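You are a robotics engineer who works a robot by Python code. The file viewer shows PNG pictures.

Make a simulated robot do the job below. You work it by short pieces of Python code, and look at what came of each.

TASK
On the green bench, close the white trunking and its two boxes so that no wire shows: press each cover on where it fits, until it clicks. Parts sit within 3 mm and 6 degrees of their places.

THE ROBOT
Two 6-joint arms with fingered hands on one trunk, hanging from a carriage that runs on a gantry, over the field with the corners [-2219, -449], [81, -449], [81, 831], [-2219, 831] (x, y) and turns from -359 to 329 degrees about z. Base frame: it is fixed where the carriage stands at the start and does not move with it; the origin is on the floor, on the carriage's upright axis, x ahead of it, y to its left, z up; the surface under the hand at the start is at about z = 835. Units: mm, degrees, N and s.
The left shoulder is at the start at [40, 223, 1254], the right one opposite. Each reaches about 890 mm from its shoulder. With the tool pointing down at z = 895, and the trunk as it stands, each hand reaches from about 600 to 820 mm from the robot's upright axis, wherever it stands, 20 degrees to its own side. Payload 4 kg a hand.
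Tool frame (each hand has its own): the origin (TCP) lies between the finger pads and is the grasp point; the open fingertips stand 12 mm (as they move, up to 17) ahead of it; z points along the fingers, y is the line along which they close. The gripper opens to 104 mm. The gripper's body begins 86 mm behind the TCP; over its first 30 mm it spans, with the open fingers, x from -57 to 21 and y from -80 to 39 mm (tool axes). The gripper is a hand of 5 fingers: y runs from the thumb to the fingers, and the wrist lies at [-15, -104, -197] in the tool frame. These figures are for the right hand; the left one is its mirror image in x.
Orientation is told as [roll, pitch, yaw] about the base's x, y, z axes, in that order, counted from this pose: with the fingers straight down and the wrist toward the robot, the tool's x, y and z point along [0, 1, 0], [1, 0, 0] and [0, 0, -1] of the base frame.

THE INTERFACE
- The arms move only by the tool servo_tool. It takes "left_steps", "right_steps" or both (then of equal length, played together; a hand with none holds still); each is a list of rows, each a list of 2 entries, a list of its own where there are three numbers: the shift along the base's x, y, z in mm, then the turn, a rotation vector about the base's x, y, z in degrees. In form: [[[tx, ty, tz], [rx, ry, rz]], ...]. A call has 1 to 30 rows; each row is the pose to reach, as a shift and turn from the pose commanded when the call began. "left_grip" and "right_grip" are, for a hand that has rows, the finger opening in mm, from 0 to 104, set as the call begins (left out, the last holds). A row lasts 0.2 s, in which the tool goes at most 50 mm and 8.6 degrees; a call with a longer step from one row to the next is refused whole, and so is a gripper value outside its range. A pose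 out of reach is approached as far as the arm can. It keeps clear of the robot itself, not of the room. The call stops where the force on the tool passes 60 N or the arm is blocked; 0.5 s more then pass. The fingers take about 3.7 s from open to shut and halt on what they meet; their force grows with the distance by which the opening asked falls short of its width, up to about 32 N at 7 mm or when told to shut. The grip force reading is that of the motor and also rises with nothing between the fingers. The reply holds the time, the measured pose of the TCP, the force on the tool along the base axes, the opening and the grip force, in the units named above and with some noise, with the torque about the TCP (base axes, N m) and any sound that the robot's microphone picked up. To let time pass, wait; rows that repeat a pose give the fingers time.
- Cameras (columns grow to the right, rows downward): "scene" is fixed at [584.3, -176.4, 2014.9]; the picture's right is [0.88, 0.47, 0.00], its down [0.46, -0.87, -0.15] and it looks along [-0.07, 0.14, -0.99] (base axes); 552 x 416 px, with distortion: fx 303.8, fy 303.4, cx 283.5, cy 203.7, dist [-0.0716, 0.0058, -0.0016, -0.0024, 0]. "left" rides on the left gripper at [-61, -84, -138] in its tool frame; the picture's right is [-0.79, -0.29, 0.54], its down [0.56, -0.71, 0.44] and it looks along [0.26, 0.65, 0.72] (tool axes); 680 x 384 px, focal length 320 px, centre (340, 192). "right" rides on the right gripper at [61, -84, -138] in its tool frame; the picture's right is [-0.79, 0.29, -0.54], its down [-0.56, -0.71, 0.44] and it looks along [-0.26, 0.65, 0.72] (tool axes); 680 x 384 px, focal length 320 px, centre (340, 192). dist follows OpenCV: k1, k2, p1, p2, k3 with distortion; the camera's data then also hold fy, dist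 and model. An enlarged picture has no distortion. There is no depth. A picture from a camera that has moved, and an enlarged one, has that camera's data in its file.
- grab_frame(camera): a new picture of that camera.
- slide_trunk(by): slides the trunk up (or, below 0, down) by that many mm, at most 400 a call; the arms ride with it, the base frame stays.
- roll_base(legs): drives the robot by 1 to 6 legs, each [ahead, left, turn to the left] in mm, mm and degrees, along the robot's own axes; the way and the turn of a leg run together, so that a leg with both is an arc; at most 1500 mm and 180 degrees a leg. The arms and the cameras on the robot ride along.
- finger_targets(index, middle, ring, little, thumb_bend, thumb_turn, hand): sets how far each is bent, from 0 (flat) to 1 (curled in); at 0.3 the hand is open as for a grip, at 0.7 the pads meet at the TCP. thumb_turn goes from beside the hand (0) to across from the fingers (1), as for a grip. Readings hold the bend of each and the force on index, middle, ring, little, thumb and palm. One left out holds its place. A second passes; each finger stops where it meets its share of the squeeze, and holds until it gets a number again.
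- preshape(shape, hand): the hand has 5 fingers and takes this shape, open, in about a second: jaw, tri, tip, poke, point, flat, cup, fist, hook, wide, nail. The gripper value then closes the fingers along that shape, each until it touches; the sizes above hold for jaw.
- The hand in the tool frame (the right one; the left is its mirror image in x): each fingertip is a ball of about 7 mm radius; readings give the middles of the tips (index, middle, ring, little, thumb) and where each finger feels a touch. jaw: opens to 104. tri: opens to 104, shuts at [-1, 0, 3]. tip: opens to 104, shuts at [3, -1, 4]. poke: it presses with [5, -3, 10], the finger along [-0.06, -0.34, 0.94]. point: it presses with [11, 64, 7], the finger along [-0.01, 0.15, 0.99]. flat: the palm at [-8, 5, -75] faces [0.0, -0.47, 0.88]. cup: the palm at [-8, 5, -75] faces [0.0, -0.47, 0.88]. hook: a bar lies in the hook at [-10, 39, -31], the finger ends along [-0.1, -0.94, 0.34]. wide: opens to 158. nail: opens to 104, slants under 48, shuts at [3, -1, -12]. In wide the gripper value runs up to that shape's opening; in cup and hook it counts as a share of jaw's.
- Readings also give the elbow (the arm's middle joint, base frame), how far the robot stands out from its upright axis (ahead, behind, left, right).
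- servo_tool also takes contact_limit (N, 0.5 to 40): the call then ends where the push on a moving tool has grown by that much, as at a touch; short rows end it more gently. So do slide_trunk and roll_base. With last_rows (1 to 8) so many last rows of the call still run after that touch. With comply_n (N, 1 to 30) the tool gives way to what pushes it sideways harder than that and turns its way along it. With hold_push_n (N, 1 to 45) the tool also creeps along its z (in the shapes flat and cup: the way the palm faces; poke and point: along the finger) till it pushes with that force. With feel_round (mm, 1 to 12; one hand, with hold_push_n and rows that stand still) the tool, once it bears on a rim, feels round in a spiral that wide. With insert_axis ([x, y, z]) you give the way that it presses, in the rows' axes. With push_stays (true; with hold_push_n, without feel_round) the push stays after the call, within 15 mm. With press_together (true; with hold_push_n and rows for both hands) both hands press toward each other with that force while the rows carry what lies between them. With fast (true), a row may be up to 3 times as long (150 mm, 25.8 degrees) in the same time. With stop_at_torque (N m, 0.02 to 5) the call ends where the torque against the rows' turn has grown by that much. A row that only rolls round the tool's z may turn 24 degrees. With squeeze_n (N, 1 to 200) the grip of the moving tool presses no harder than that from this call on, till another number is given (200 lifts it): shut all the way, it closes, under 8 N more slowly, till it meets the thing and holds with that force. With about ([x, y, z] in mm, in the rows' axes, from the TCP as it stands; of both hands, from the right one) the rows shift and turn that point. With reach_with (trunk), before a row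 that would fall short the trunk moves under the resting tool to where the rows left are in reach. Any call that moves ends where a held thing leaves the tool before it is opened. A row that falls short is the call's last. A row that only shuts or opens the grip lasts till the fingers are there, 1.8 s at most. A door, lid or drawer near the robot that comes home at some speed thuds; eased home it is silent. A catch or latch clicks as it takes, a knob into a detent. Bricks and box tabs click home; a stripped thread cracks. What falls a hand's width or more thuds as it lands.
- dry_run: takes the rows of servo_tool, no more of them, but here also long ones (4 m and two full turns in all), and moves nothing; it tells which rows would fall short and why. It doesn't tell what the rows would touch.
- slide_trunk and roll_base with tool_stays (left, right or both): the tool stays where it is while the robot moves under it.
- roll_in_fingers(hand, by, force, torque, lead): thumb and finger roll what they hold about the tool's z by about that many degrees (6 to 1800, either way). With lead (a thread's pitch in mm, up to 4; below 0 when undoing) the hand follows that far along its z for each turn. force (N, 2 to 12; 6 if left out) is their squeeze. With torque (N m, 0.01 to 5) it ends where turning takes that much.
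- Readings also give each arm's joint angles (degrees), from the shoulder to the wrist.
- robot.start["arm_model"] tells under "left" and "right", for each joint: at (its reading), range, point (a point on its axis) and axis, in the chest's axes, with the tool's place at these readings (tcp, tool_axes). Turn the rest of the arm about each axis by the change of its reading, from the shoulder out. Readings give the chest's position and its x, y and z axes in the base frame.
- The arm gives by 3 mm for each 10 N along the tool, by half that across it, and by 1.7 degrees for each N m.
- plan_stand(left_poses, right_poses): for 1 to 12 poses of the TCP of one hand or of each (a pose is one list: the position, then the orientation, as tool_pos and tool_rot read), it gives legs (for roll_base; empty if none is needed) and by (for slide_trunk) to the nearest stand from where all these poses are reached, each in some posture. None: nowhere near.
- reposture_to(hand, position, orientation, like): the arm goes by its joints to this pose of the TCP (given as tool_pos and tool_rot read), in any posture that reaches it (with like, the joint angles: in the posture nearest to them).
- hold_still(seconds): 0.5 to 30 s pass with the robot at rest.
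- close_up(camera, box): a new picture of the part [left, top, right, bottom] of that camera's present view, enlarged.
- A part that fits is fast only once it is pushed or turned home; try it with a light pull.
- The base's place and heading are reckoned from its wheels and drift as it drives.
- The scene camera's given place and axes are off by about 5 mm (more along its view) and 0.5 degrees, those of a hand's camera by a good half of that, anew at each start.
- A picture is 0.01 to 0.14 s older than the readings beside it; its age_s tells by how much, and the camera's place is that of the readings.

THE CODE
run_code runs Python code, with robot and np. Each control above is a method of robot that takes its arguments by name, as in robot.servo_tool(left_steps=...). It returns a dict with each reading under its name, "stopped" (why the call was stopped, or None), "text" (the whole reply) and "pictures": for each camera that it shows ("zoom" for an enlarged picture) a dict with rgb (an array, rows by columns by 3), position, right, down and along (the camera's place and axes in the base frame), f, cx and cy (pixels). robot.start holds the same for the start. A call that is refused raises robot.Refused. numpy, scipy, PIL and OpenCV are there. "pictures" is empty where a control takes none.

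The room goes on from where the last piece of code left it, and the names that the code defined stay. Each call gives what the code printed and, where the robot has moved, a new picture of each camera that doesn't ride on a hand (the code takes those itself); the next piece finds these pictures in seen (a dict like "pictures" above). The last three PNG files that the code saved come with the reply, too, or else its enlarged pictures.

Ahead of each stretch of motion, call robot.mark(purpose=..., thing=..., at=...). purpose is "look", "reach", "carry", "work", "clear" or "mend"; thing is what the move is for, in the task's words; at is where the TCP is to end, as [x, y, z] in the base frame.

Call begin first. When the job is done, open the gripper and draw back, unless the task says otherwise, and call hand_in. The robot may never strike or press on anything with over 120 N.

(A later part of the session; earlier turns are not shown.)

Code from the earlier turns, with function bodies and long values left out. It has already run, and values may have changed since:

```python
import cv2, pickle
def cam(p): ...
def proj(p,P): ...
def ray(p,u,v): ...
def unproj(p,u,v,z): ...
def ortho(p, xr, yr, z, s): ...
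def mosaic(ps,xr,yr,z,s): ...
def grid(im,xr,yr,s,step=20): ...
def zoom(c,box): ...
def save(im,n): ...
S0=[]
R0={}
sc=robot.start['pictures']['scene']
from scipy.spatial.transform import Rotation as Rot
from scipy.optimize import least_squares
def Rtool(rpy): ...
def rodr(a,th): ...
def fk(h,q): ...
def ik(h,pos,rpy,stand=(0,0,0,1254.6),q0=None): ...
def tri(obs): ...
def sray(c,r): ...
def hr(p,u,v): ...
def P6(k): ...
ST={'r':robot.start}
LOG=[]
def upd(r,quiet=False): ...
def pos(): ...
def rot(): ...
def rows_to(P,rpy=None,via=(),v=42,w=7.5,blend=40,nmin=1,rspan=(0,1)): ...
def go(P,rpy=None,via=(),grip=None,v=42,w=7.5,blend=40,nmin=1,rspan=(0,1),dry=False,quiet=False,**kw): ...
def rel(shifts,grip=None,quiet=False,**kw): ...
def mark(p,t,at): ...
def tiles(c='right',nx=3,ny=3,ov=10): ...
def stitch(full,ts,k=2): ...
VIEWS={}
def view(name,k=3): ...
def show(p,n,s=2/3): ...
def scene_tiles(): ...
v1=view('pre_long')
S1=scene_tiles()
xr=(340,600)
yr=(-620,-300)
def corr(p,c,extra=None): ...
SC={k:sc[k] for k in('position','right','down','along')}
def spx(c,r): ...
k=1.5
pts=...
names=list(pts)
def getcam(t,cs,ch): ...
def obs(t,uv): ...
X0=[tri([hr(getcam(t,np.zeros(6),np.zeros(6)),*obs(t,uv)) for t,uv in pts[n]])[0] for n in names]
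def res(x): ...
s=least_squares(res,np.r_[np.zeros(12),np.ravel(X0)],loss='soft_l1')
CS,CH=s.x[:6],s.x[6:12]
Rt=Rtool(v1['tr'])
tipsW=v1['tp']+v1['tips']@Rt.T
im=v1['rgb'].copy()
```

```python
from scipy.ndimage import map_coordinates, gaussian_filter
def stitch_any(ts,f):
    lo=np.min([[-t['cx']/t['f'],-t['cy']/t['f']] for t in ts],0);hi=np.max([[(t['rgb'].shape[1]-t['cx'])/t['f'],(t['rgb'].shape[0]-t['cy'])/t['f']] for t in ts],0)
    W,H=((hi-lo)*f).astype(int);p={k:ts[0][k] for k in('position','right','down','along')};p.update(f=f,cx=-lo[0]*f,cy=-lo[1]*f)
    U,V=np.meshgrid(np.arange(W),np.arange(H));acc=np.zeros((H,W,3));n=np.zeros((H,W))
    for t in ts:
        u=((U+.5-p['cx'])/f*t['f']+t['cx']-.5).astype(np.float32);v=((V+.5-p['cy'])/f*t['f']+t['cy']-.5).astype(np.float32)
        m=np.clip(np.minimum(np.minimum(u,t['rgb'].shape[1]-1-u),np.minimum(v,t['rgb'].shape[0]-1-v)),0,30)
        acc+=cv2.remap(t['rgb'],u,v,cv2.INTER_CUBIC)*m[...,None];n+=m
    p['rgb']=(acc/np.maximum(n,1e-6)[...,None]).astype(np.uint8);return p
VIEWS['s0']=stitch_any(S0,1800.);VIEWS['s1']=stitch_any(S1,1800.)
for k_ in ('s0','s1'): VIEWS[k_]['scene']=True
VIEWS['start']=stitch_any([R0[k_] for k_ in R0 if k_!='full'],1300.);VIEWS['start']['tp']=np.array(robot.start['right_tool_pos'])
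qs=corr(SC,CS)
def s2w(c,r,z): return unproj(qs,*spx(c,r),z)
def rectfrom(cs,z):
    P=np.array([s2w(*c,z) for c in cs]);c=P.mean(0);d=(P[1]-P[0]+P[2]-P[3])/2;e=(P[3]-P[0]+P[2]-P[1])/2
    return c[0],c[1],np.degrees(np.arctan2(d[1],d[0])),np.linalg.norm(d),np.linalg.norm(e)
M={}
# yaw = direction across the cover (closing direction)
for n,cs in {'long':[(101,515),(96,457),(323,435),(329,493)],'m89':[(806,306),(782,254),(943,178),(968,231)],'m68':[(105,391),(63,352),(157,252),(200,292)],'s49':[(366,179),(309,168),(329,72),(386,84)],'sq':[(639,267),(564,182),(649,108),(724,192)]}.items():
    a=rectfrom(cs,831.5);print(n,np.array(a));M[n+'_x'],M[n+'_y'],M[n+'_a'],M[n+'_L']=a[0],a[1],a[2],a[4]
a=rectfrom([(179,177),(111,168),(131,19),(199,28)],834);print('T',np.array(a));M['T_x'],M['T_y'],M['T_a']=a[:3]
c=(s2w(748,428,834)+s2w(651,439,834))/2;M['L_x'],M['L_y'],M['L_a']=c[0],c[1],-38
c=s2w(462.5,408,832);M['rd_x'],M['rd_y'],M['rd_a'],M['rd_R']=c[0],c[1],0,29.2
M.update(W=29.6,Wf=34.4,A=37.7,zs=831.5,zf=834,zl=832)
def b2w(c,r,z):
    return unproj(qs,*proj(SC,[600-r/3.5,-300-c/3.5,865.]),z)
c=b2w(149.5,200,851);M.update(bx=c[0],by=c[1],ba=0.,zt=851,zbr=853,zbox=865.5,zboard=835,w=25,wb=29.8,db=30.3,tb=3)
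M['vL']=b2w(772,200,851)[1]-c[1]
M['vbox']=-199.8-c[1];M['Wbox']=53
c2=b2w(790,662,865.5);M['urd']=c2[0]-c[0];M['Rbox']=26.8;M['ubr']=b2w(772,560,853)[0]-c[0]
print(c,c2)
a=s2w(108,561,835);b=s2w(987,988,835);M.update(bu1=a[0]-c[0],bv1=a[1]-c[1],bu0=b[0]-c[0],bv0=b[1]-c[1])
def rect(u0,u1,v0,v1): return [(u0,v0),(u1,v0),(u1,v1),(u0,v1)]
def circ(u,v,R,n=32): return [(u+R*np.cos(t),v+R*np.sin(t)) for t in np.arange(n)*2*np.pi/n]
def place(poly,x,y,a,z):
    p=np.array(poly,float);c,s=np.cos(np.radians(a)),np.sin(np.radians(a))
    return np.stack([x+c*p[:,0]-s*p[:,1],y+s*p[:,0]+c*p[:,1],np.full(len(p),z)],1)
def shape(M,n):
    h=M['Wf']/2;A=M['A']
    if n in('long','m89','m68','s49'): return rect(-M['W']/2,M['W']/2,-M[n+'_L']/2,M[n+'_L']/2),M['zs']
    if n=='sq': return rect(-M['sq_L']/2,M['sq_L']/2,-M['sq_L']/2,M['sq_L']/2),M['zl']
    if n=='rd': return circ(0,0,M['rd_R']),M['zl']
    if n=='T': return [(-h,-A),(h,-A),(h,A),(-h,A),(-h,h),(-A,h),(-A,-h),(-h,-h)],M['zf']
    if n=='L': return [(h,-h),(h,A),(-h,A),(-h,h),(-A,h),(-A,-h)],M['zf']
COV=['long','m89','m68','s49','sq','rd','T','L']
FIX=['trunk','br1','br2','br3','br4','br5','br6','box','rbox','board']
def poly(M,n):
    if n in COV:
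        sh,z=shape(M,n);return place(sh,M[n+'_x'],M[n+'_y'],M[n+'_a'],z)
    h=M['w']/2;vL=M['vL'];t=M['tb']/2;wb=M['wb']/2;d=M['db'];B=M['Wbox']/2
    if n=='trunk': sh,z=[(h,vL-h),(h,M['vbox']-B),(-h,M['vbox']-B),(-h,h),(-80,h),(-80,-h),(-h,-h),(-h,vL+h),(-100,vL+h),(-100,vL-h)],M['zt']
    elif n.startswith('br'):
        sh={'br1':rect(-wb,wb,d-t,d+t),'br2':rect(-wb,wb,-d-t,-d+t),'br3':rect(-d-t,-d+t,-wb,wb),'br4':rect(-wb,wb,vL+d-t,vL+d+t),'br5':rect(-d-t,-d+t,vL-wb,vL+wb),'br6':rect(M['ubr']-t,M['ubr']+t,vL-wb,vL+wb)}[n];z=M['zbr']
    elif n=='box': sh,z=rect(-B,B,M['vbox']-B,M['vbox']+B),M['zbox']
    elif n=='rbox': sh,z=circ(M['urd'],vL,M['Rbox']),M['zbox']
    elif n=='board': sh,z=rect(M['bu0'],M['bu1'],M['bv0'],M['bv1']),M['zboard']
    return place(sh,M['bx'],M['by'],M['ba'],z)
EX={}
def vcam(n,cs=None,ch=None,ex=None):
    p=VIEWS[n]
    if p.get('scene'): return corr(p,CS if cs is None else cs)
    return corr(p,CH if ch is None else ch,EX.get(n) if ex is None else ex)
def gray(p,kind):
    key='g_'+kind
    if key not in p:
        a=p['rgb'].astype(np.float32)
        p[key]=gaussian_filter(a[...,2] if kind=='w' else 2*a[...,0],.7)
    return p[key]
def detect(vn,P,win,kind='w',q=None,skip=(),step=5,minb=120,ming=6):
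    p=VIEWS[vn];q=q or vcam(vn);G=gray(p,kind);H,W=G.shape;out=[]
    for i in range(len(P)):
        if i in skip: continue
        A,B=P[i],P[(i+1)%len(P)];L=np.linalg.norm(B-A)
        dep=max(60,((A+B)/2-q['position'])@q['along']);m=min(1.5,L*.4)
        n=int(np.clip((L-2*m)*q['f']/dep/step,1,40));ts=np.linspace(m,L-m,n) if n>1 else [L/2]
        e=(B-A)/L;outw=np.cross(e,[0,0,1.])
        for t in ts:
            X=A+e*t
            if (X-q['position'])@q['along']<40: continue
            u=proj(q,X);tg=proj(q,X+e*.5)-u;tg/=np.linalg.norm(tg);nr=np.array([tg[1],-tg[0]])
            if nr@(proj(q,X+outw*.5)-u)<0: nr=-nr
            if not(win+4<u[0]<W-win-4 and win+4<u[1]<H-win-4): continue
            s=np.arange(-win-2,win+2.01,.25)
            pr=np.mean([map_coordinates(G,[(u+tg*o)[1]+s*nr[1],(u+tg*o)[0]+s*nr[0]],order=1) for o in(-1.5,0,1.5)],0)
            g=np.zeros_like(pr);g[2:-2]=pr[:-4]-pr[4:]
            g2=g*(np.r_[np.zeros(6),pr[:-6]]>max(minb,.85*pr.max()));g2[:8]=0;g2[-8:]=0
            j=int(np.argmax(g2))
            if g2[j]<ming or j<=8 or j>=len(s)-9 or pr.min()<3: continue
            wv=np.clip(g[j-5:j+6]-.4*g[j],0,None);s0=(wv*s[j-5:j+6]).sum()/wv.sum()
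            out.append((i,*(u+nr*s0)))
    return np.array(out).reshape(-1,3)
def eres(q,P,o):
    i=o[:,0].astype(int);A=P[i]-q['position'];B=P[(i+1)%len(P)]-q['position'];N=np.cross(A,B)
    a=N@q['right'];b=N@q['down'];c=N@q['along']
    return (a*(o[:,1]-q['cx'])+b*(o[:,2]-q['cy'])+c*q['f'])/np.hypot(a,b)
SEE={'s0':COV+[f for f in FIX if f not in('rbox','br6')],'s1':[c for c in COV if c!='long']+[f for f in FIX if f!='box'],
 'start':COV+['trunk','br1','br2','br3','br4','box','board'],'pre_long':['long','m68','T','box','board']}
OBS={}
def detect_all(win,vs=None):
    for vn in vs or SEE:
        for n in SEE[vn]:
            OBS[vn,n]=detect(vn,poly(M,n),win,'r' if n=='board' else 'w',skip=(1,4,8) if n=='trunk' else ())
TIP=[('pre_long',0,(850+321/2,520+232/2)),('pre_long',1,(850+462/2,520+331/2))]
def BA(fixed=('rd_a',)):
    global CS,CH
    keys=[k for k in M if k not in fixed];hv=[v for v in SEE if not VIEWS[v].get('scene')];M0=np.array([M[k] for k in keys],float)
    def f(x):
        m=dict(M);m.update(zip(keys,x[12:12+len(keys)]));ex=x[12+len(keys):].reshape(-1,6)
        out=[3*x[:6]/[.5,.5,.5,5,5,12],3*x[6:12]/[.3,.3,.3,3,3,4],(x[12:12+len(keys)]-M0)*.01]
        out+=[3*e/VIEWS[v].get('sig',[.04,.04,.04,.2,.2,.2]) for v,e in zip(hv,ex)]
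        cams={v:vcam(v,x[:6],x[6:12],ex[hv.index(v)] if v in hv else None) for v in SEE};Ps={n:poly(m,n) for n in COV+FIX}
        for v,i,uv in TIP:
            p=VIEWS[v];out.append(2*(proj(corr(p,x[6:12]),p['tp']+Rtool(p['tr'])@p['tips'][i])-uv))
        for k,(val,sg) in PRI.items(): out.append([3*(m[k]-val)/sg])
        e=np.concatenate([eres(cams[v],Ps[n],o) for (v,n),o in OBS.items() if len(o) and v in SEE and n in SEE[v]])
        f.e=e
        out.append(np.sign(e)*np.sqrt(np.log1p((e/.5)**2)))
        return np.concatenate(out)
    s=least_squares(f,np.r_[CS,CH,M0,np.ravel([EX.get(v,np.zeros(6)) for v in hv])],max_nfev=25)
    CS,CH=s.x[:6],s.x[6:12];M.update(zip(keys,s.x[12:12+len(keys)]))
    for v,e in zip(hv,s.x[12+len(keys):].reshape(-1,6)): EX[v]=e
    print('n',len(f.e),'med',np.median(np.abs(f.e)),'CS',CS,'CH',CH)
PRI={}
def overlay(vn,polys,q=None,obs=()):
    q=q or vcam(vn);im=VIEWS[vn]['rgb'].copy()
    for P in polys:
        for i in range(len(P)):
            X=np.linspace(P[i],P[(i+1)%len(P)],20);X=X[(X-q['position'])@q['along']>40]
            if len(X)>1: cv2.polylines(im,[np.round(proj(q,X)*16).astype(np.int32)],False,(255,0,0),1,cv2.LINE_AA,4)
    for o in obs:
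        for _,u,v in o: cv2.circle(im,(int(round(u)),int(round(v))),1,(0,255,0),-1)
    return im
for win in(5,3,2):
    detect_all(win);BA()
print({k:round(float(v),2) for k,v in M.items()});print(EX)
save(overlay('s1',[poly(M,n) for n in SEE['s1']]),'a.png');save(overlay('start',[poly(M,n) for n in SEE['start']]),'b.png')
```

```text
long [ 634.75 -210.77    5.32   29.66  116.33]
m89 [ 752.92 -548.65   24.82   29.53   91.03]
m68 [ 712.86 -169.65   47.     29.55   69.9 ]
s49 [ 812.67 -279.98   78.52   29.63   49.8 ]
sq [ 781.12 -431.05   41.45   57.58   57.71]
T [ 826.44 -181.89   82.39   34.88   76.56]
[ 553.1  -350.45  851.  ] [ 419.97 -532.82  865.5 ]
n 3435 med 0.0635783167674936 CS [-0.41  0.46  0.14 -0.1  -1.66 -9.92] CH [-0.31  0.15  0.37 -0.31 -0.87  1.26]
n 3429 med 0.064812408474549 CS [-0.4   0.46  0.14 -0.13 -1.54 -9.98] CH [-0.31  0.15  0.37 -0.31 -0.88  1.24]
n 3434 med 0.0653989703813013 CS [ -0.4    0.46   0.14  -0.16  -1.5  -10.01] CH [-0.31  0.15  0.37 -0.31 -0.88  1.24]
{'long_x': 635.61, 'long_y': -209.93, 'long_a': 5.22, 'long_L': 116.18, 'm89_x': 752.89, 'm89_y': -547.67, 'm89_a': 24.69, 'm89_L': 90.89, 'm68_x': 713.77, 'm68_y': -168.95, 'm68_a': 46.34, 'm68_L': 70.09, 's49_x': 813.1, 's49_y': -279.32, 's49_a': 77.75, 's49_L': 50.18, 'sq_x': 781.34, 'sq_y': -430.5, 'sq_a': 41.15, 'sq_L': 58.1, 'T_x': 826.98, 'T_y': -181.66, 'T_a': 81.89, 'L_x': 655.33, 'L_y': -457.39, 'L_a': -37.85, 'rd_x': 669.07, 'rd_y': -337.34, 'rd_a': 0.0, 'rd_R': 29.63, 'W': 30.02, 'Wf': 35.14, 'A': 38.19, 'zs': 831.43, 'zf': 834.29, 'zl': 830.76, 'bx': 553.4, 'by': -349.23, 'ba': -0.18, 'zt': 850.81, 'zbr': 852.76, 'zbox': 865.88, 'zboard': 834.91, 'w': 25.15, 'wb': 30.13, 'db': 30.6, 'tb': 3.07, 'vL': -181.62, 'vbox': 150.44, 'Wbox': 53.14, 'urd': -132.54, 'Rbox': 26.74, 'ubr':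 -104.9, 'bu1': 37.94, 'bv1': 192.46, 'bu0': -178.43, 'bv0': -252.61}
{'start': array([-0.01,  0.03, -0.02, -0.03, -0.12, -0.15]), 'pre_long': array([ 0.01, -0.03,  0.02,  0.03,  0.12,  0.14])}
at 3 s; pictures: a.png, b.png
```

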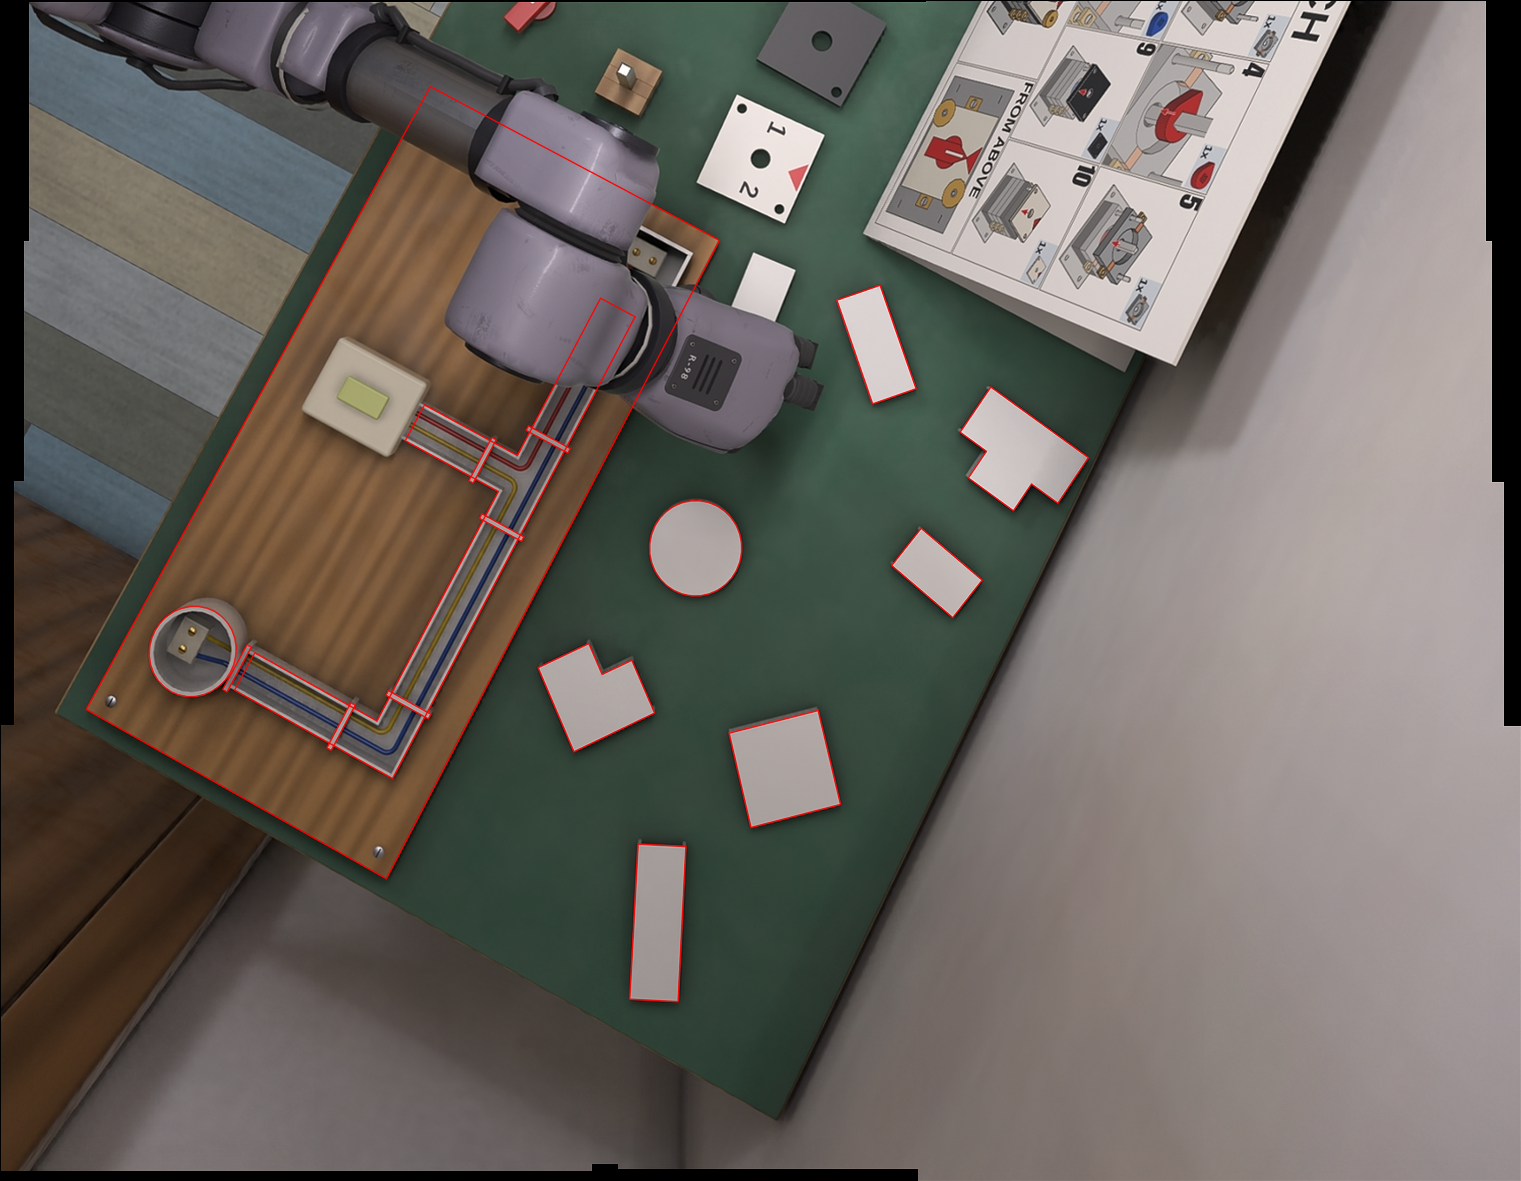

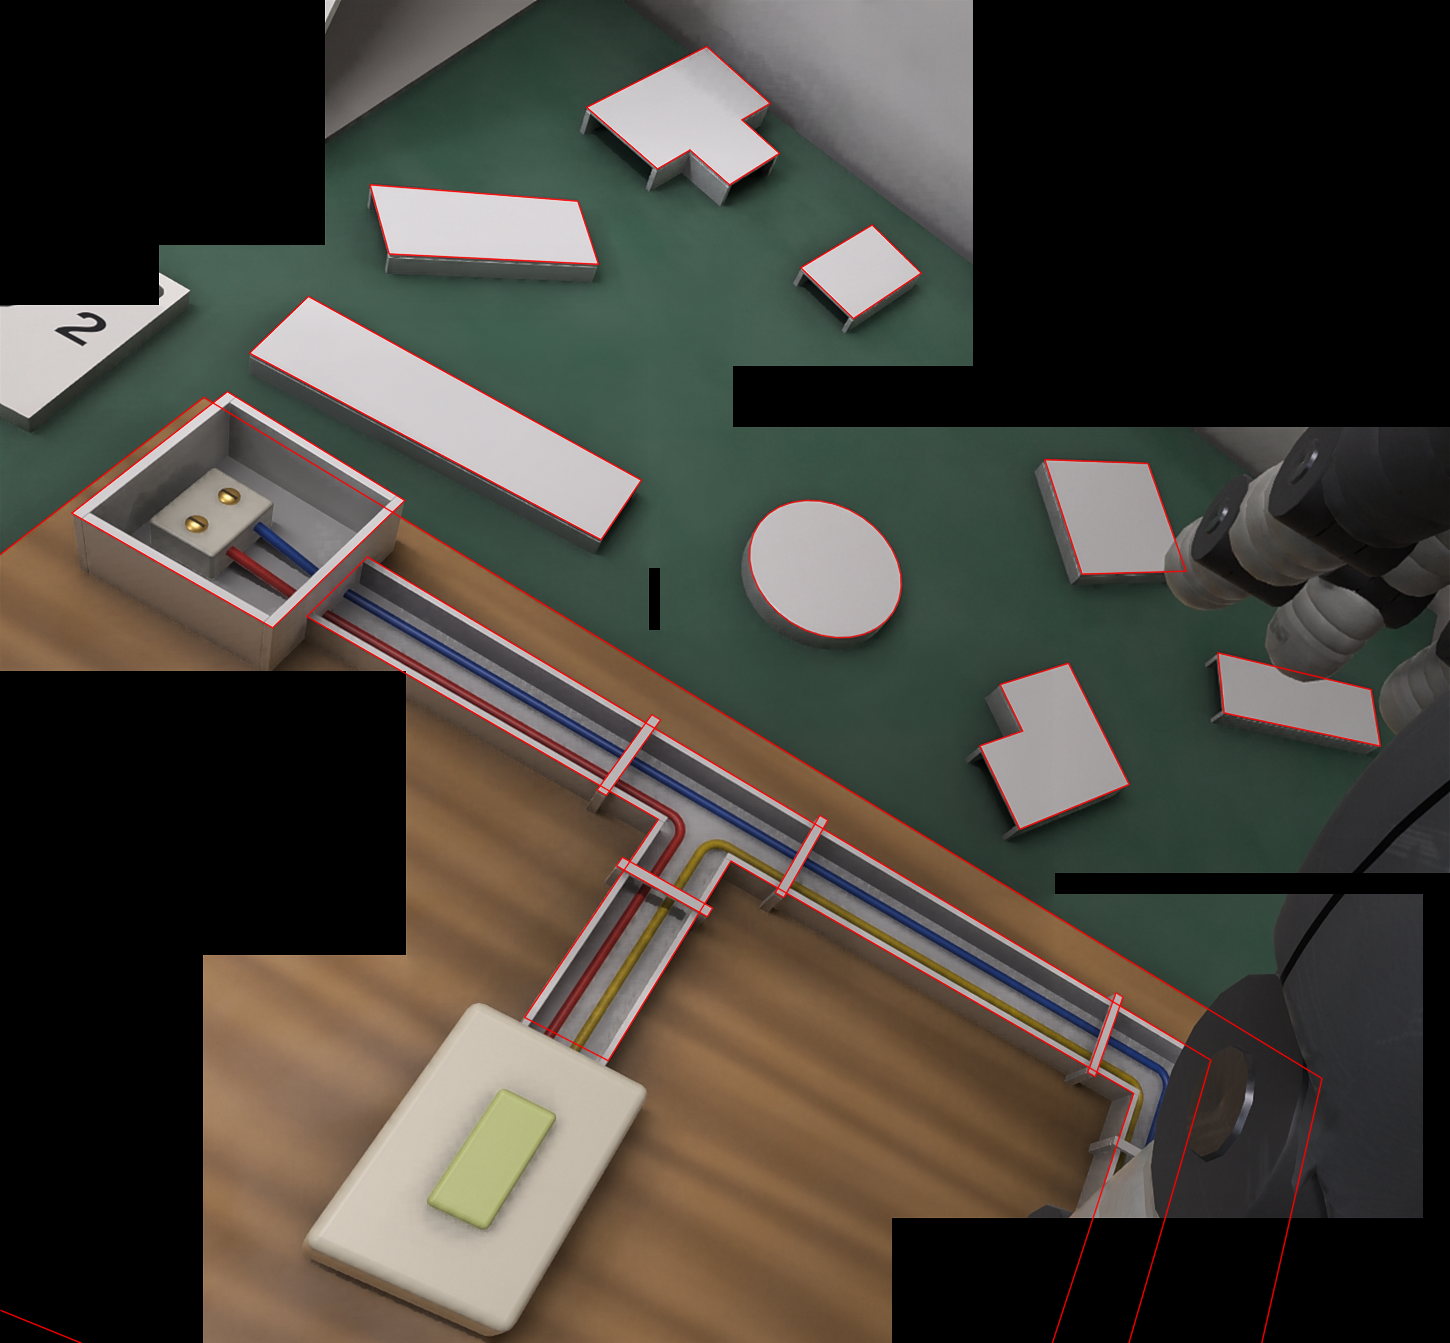

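```python
q=vcam('start')
for n,uv in(('s49',(847,331)),('T',(722,205)),('long',(598,552))):
    P=poly(M,n);d=ray(q,*uv)
    best=min([(tri([(q['position'],d),(c,np.array([0,0,1.]))])) for c in P],key=lambda a:a[1][0]+abs(a[0][2]-823)*.1);print(n,best)
G=np.array([M['long_x'],M['long_y'],835.3])
mark('reach','long straight cover',G)
go(G,[0,0,M['long_a']],via=[G+[0,0,35]],v=20)
v=view('at_long');show(overlay('at_long',[poly(M,n) for n in('long','m68','box','board','T')]),'a.png')
```

```text
s49 (array([ 785.43, -288.96,  822.78]), [0.3, 0.3])
T (array([ 804.27, -217.28,  821.84]), [0.3, 0.3])
long (array([ 626.05, -269.59,  823.13]), [0.5, 0.5])
t: 5.1
right_tool_pos: [635.3, -212.1, 832.6]
right_tool_rot: [0.3, 0.3, 5.4]
right_wrist_force: [1.2, 0.2, -0.1]
right_wrist_torque: [0.02, 0.0, -0.01]
right_opening: 44.2
right_grasp_force: 0.0
right_bend: [0.53, 0.53, 0.95, 0.96, 0.53, 1.0]
right_finger forces: [0.0, 0.0, 0.1, 0.1, 0.0, 0.0]
right_fingertips: [[7.7, 29.6, 3.9], [-10.7, 29.5, 4.2], [-26.4, -6.3, -55.0], [-41.7, -10.2, -62.0], [-0.3, -29.6, 2.6]]
right_joint angles: [28.1, -6.3, 0.0, 79.7, -2.9, -71.2, -4.1]
right_elbow: [228.2, -186.7, 968.4]
right joints allow a turn about the tool's z of: [110.0, -80.0]
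robot x, y, heading: [1.7, -0.7, 0.2]
stands out: [701.0, 94.0, 487.0, 284.0]
chest position: [-0.6, 0.8, 1254.4]
at 5 s; pictures: scene, a.png
```

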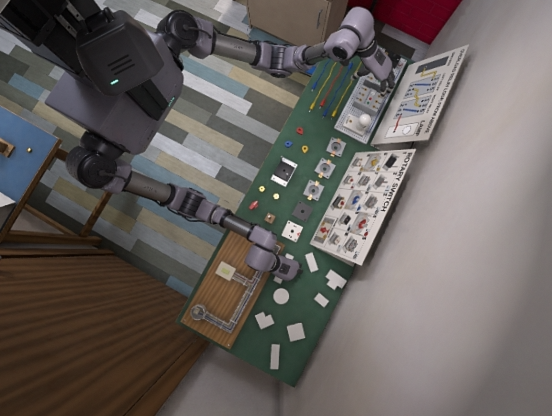

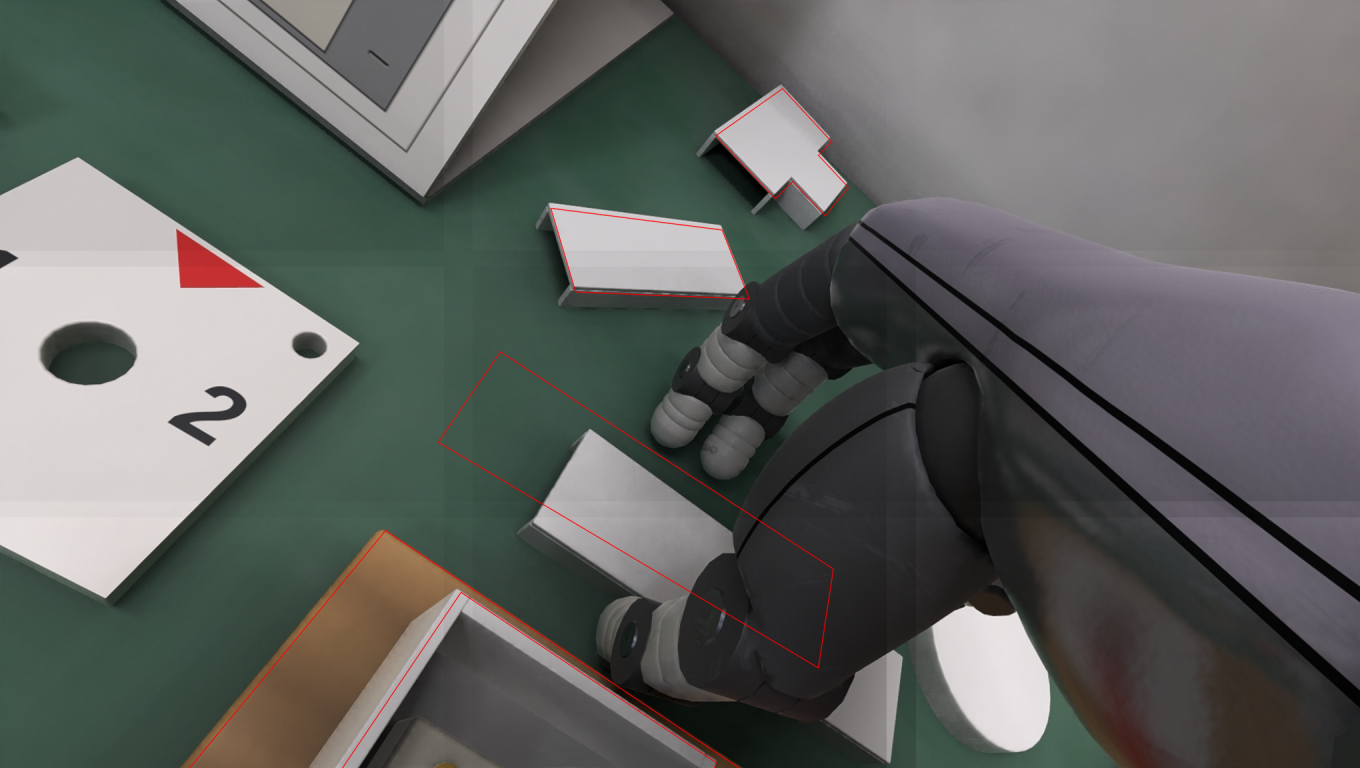

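```python
def sview(name):
    p=stitch_any(scene_tiles(),1800.);p['scene']=True;VIEWS[name]=p;return p
sview('s2');save(overlay('s2',[poly(M,n) for n in COV])[150:1050,300:1200],'a.png')
v=view('at_long2');print(v['position'],VIEWS['at_long']['position'])
show(overlay('at_long2',[poly(M,n) for n in COV+['box','board']]),'b.png')
show(overlay('pre_long',[poly(M,n) for n in COV+['box','board']]),'c.png')
```

```text
[ 546.7 -159.4  971.9] [ 546.7 -159.4  971.9]
at 5 s; pictures: a.png, b.png, c.png
```

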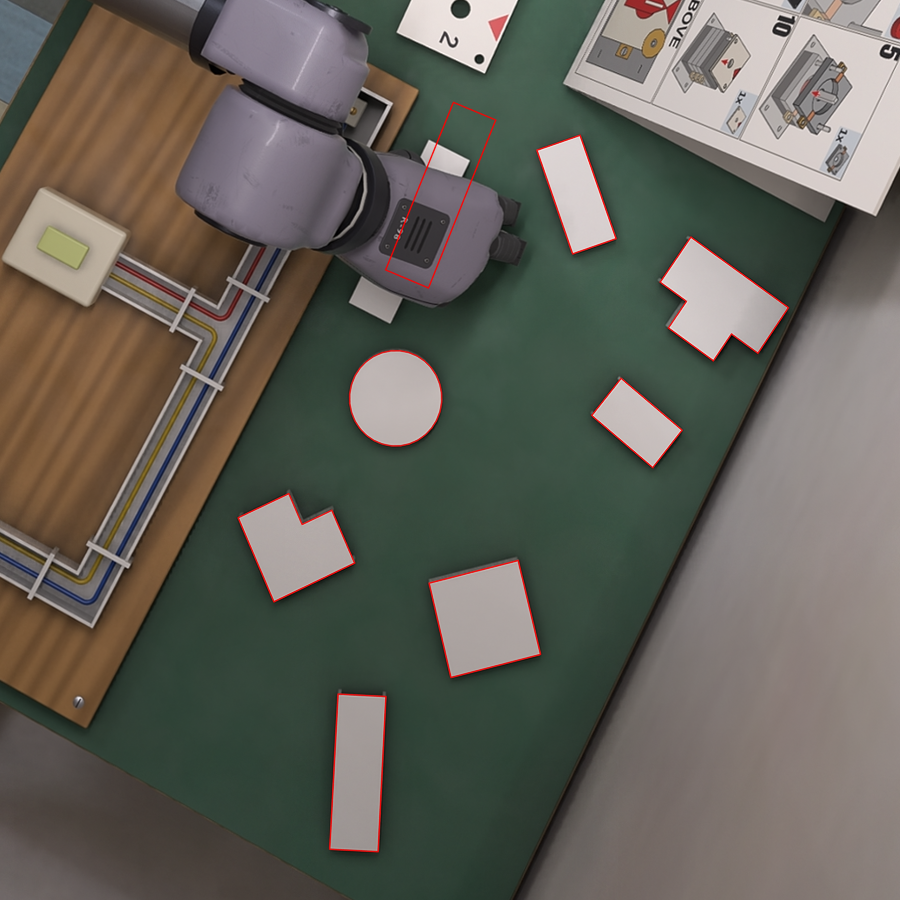

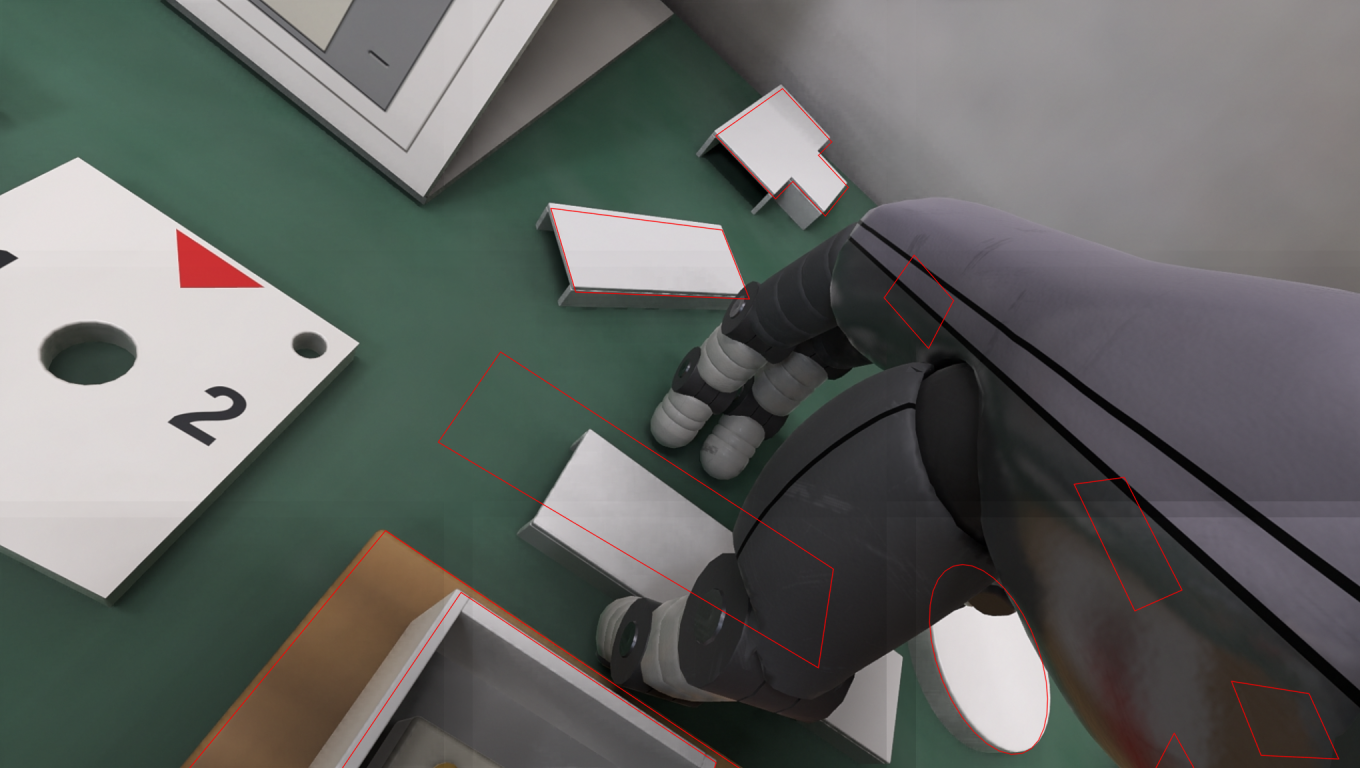

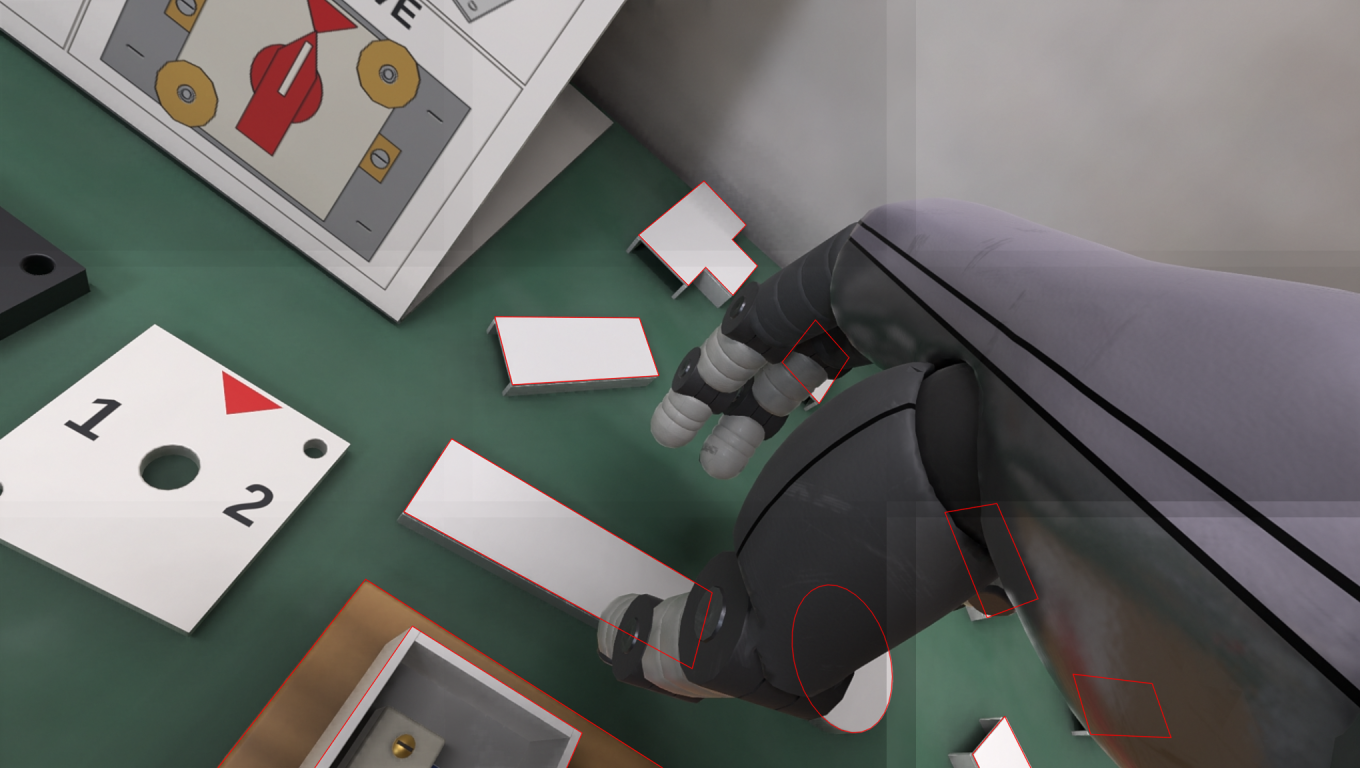

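```python
def rob(e,s=.5): return np.sign(e)*np.sqrt(np.log1p((e/s)**2))
def locate(vn,names,wins=(12,6,3,2),sig=(.3,.3,.3,2,2,2),x0=None):
    x=np.zeros(6) if x0 is None else np.array(x0,float);Ps={n:poly(M,n) for n in names}
    for win in wins:
        q=vcam(vn,ex=x);ob={n:detect(vn,Ps[n],win,'r' if n=='board' else 'w',q=q,skip=(1,4,8) if n=='trunk' else (),minb=100) for n in names}
        def f(x):
            q=vcam(vn,ex=x);f.e=np.concatenate([eres(q,Ps[n],o) for n,o in ob.items() if len(o)])
            return np.r_[rob(f.e,win/4),x/sig]
        x=least_squares(f,x).x
    EX[vn]=x;print(vn,'ex',x,'n',len(f.e),'inl',int((np.abs(f.e)<.7).sum()),'med',round(np.median(np.abs(f.e)),2),'true tcp',VIEWS[vn]['tp']+x[3:],VIEWS[vn]['tr']+x[:3])
    return ob
def fitcover(n,vns,x0=None,z=None,wins=(8,4,2),freez=False):
    sh,z0=shape(M,n);z=z0 if z is None else z
    x=np.r_[[M[n+'_x'],M[n+'_y'],M[n+'_a']] if x0 is None else x0,z]
    for win in wins:
        ob={v:detect(v,place(sh,*x),win,minb=100) for v in vns}
        def f(x):
            f.e=np.concatenate([eres(vcam(v),place(sh,*x),o) for v,o in ob.items() if len(o)])
            return np.r_[rob(f.e,win/4),(x[3]-z)*(.05 if freez else 100)]
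        x=least_squares(f,x).x
    print(n,x,'n',len(f.e),'inl',int((np.abs(f.e)<.7).sum()),'med',round(np.median(np.abs(f.e)),2));return x
locate('at_long2',['m68','T','rd','box','board'])
q=vcam('s2');c=np.array([unproj(q,300+u,150+v,M['zs']) for u,v in((428,140),(469,161),(390,323),(349,301))]);print(c)
x=fitcover('long',['s2','at_long2'],[*c.mean(0)[:2],0],freez=True)
M['long_x'],M['long_y'],M['long_a']=x[:3]
show(overlay('at_long2',[poly(M,n) for n in COV+['box','board']]),'b.png')
print(fk('right',ST['r']['right_joint angles'])[0]+ST['r']['chest position'])
```

```text
at_long2 ex [ 0.03 -0.14 -0.17  0.38 -1.27 -1.88] n 379 inl 378 med 0.12 true tcp [ 635.68 -213.37  830.72] [0.33 0.16 5.23]
[[ 612.32 -182.93  831.43]
 [ 642.33 -182.52  831.43]
 [ 644.43 -297.58  831.43]
 [ 614.53 -297.6   831.43]]
long [ 628.41 -240.      1.08  831.5 ] n 133 inl 126 med 0.13
[ 634.24 -211.74  832.33]
at 5 s; pictures: b.png
```

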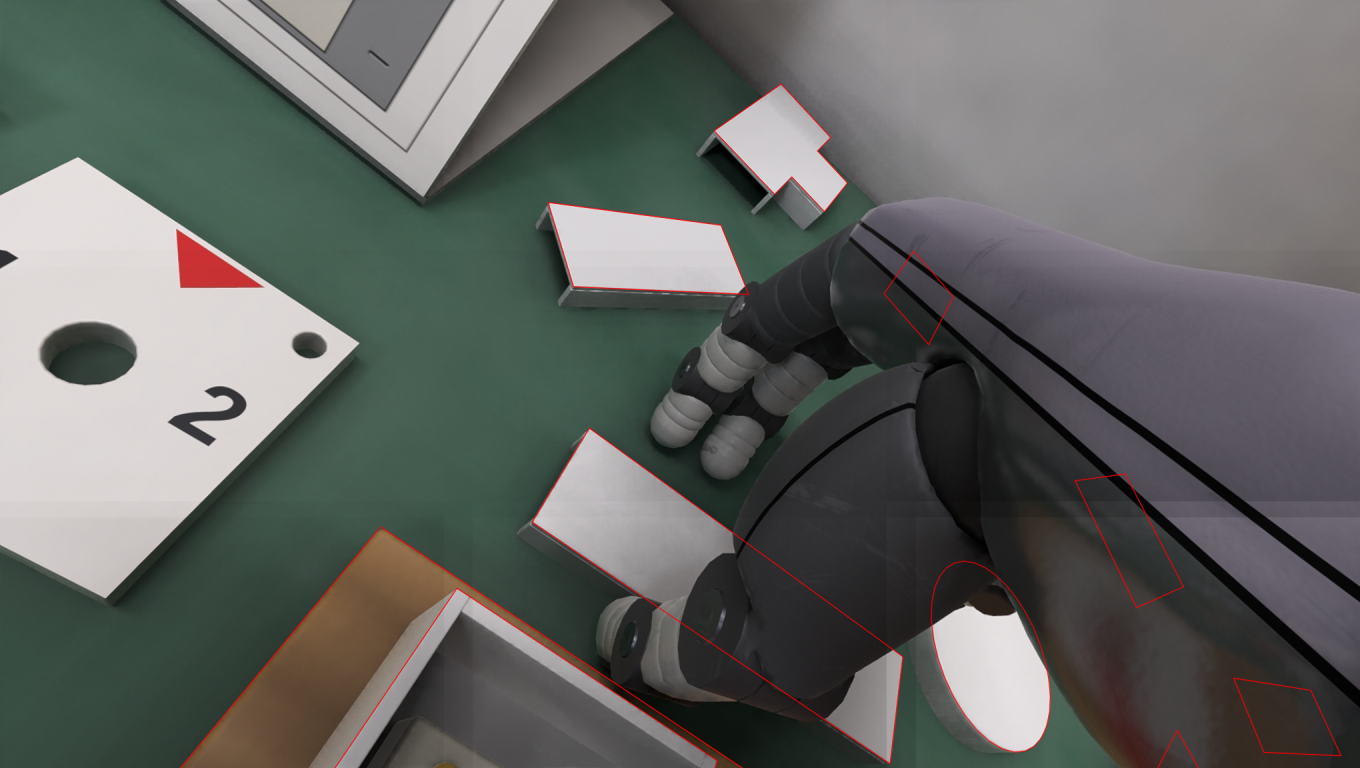

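```python
G=pos()+[-3.5,-27,0.4]
mark('mend','long straight cover',G)
go(G,[0,0,1.2],grip=38,v=12)
v=view('at_long3');locate('at_long3',['m68','T','rd','box','board'],x0=EX['at_long2'])
x=fitcover('long',['at_long3'])
show(overlay('at_long3',[poly(M,n) for n in COV+['box','board']]),'a.png')
```

```text
t: 6.4
right_tool_pos: [630.1, -239.5, 835.3]
right_tool_rot: [-0.1, -0.1, 1.5]
right_wrist_force: [-0.1, -0.4, -0.2]
right_wrist_torque: [-0.03, -0.02, 0.02]
right_opening: 37.5
right_grasp_force: 0.0
right_bend: [0.55, 0.55, 0.95, 0.96, 0.56, 1.0]
right_finger forces: [0.1, 0.1, 0.0, 0.0, 0.0, 0.0]
right_fingertips: [[8.2, 25.9, 3.8], [-9.8, 25.7, 4.1], [-26.4, -8.3, -56.0], [-41.7, -10.2, -62.0], [-0.2, -27.3, 3.6]]
right_joint angles: [26.9, -4.1, 0.0, 81.7, -3.4, -71.5, -0.7]
right_elbow: [222.9, -195.3, 962.6]
right joints allow a turn about the tool's z of: [110.0, -90.0]
robot x, y, heading: [1.7, -0.7, 0.2]
stands out: [693.0, 94.0, 487.0, 300.0]
chest position: [-0.7, 0.8, 1254.6]
at_long3 ex [ 0.13 -0.01 -0.02  0.69  0.47 -0.43] n 399 inl 399 med 0.14 true tcp [ 630.79 -239.03  834.87] [ 0.03 -0.11  1.48]
long [ 626.93 -240.06    6.96  831.43] n 1 inl 1 med 0.0
at 6 s; pictures: scene, a.png
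```

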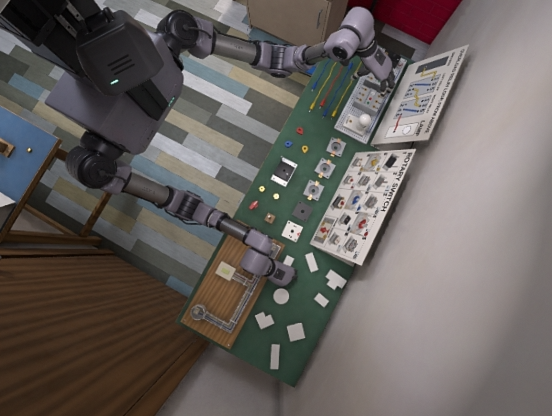

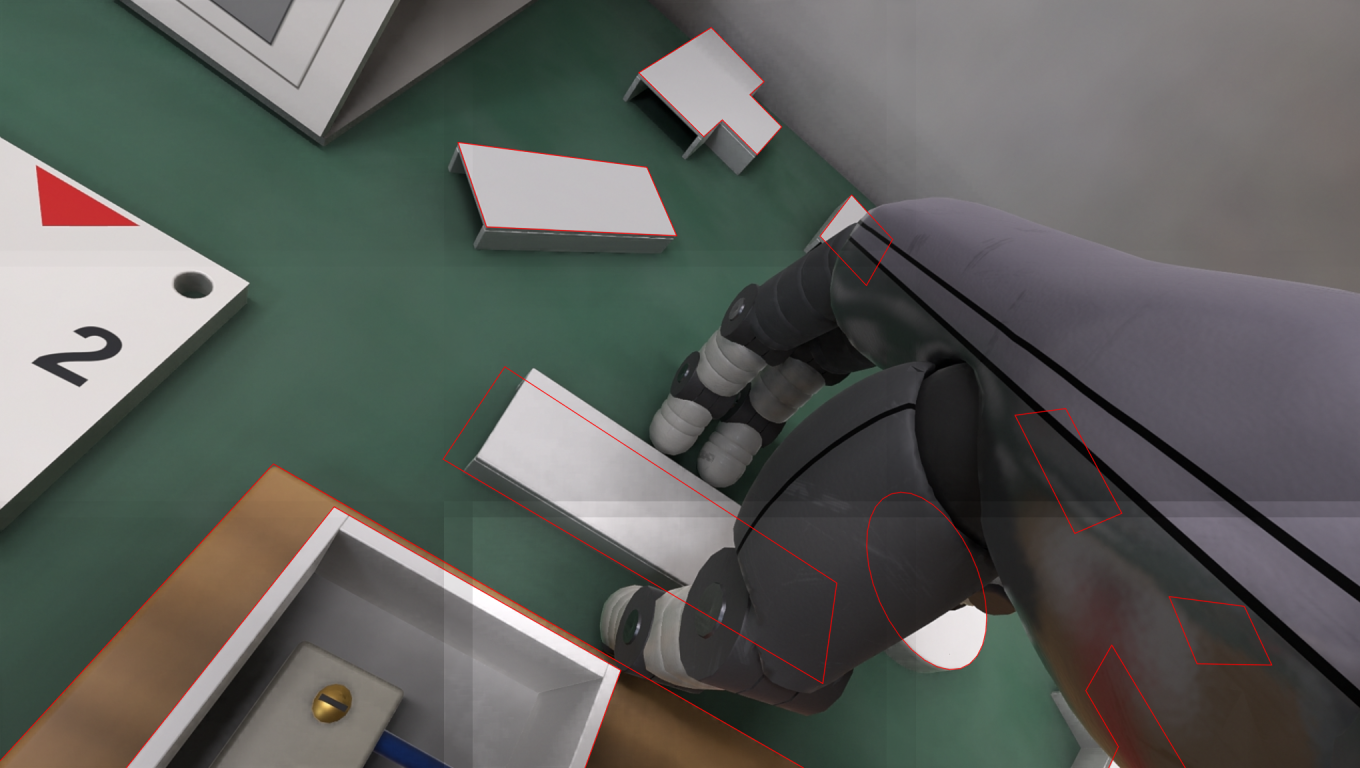

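```python
sview('s3')
q=vcam('at_long3');a=unproj(q,532*1.5,368*1.5,M['zs']);b=unproj(q,476*1.5,458*1.5,M['zs']);c=unproj(q,680*1.5,580*1.5,M['zs']);print(a,b,c)
d=(c-b)/np.linalg.norm(c-b);ce=(a+b)/2+d*M['long_L']/2
x=fitcover('long',['at_long3','s3'],[ce[0],ce[1],np.degrees(np.arctan2(d[1],d[0]))+90],freez=True)
M['long_x'],M['long_y'],M['long_a']=x[:3]
save(cv2.resize(overlay('s3',[poly(M,n) for n in COV])[200:620,500:920],None,fx=2,fy=2),'a.png')
save(np.hstack([cv2.resize(VIEWS[k_]['rgb'][520:1120,650:1250],None,fx=1.3,fy=1.3) for k_ in('at_long2','at_long3')]),'b.png')
for l in LOG: print(l['t'],l['stopped'],l['right_tool_pos'],[k for k in l if 'sound' in k or 'touch' in k])
```

```text
[ 646.73 -187.59  831.43] [ 616.75 -188.21  831.43] [ 617.99 -247.79  831.43]
long [ 632.95 -245.89    0.78  831.37] n 108 inl 107 med 0.11
0.9 None [452.3, -388.5, 1109.1] []
3.4 None [624.6, -208.1, 905.9] []
5.1 None [635.3, -212.1, 832.6] []
6.4 None [630.1, -239.5, 835.3] []
at 6 s; pictures: a.png, b.png
```

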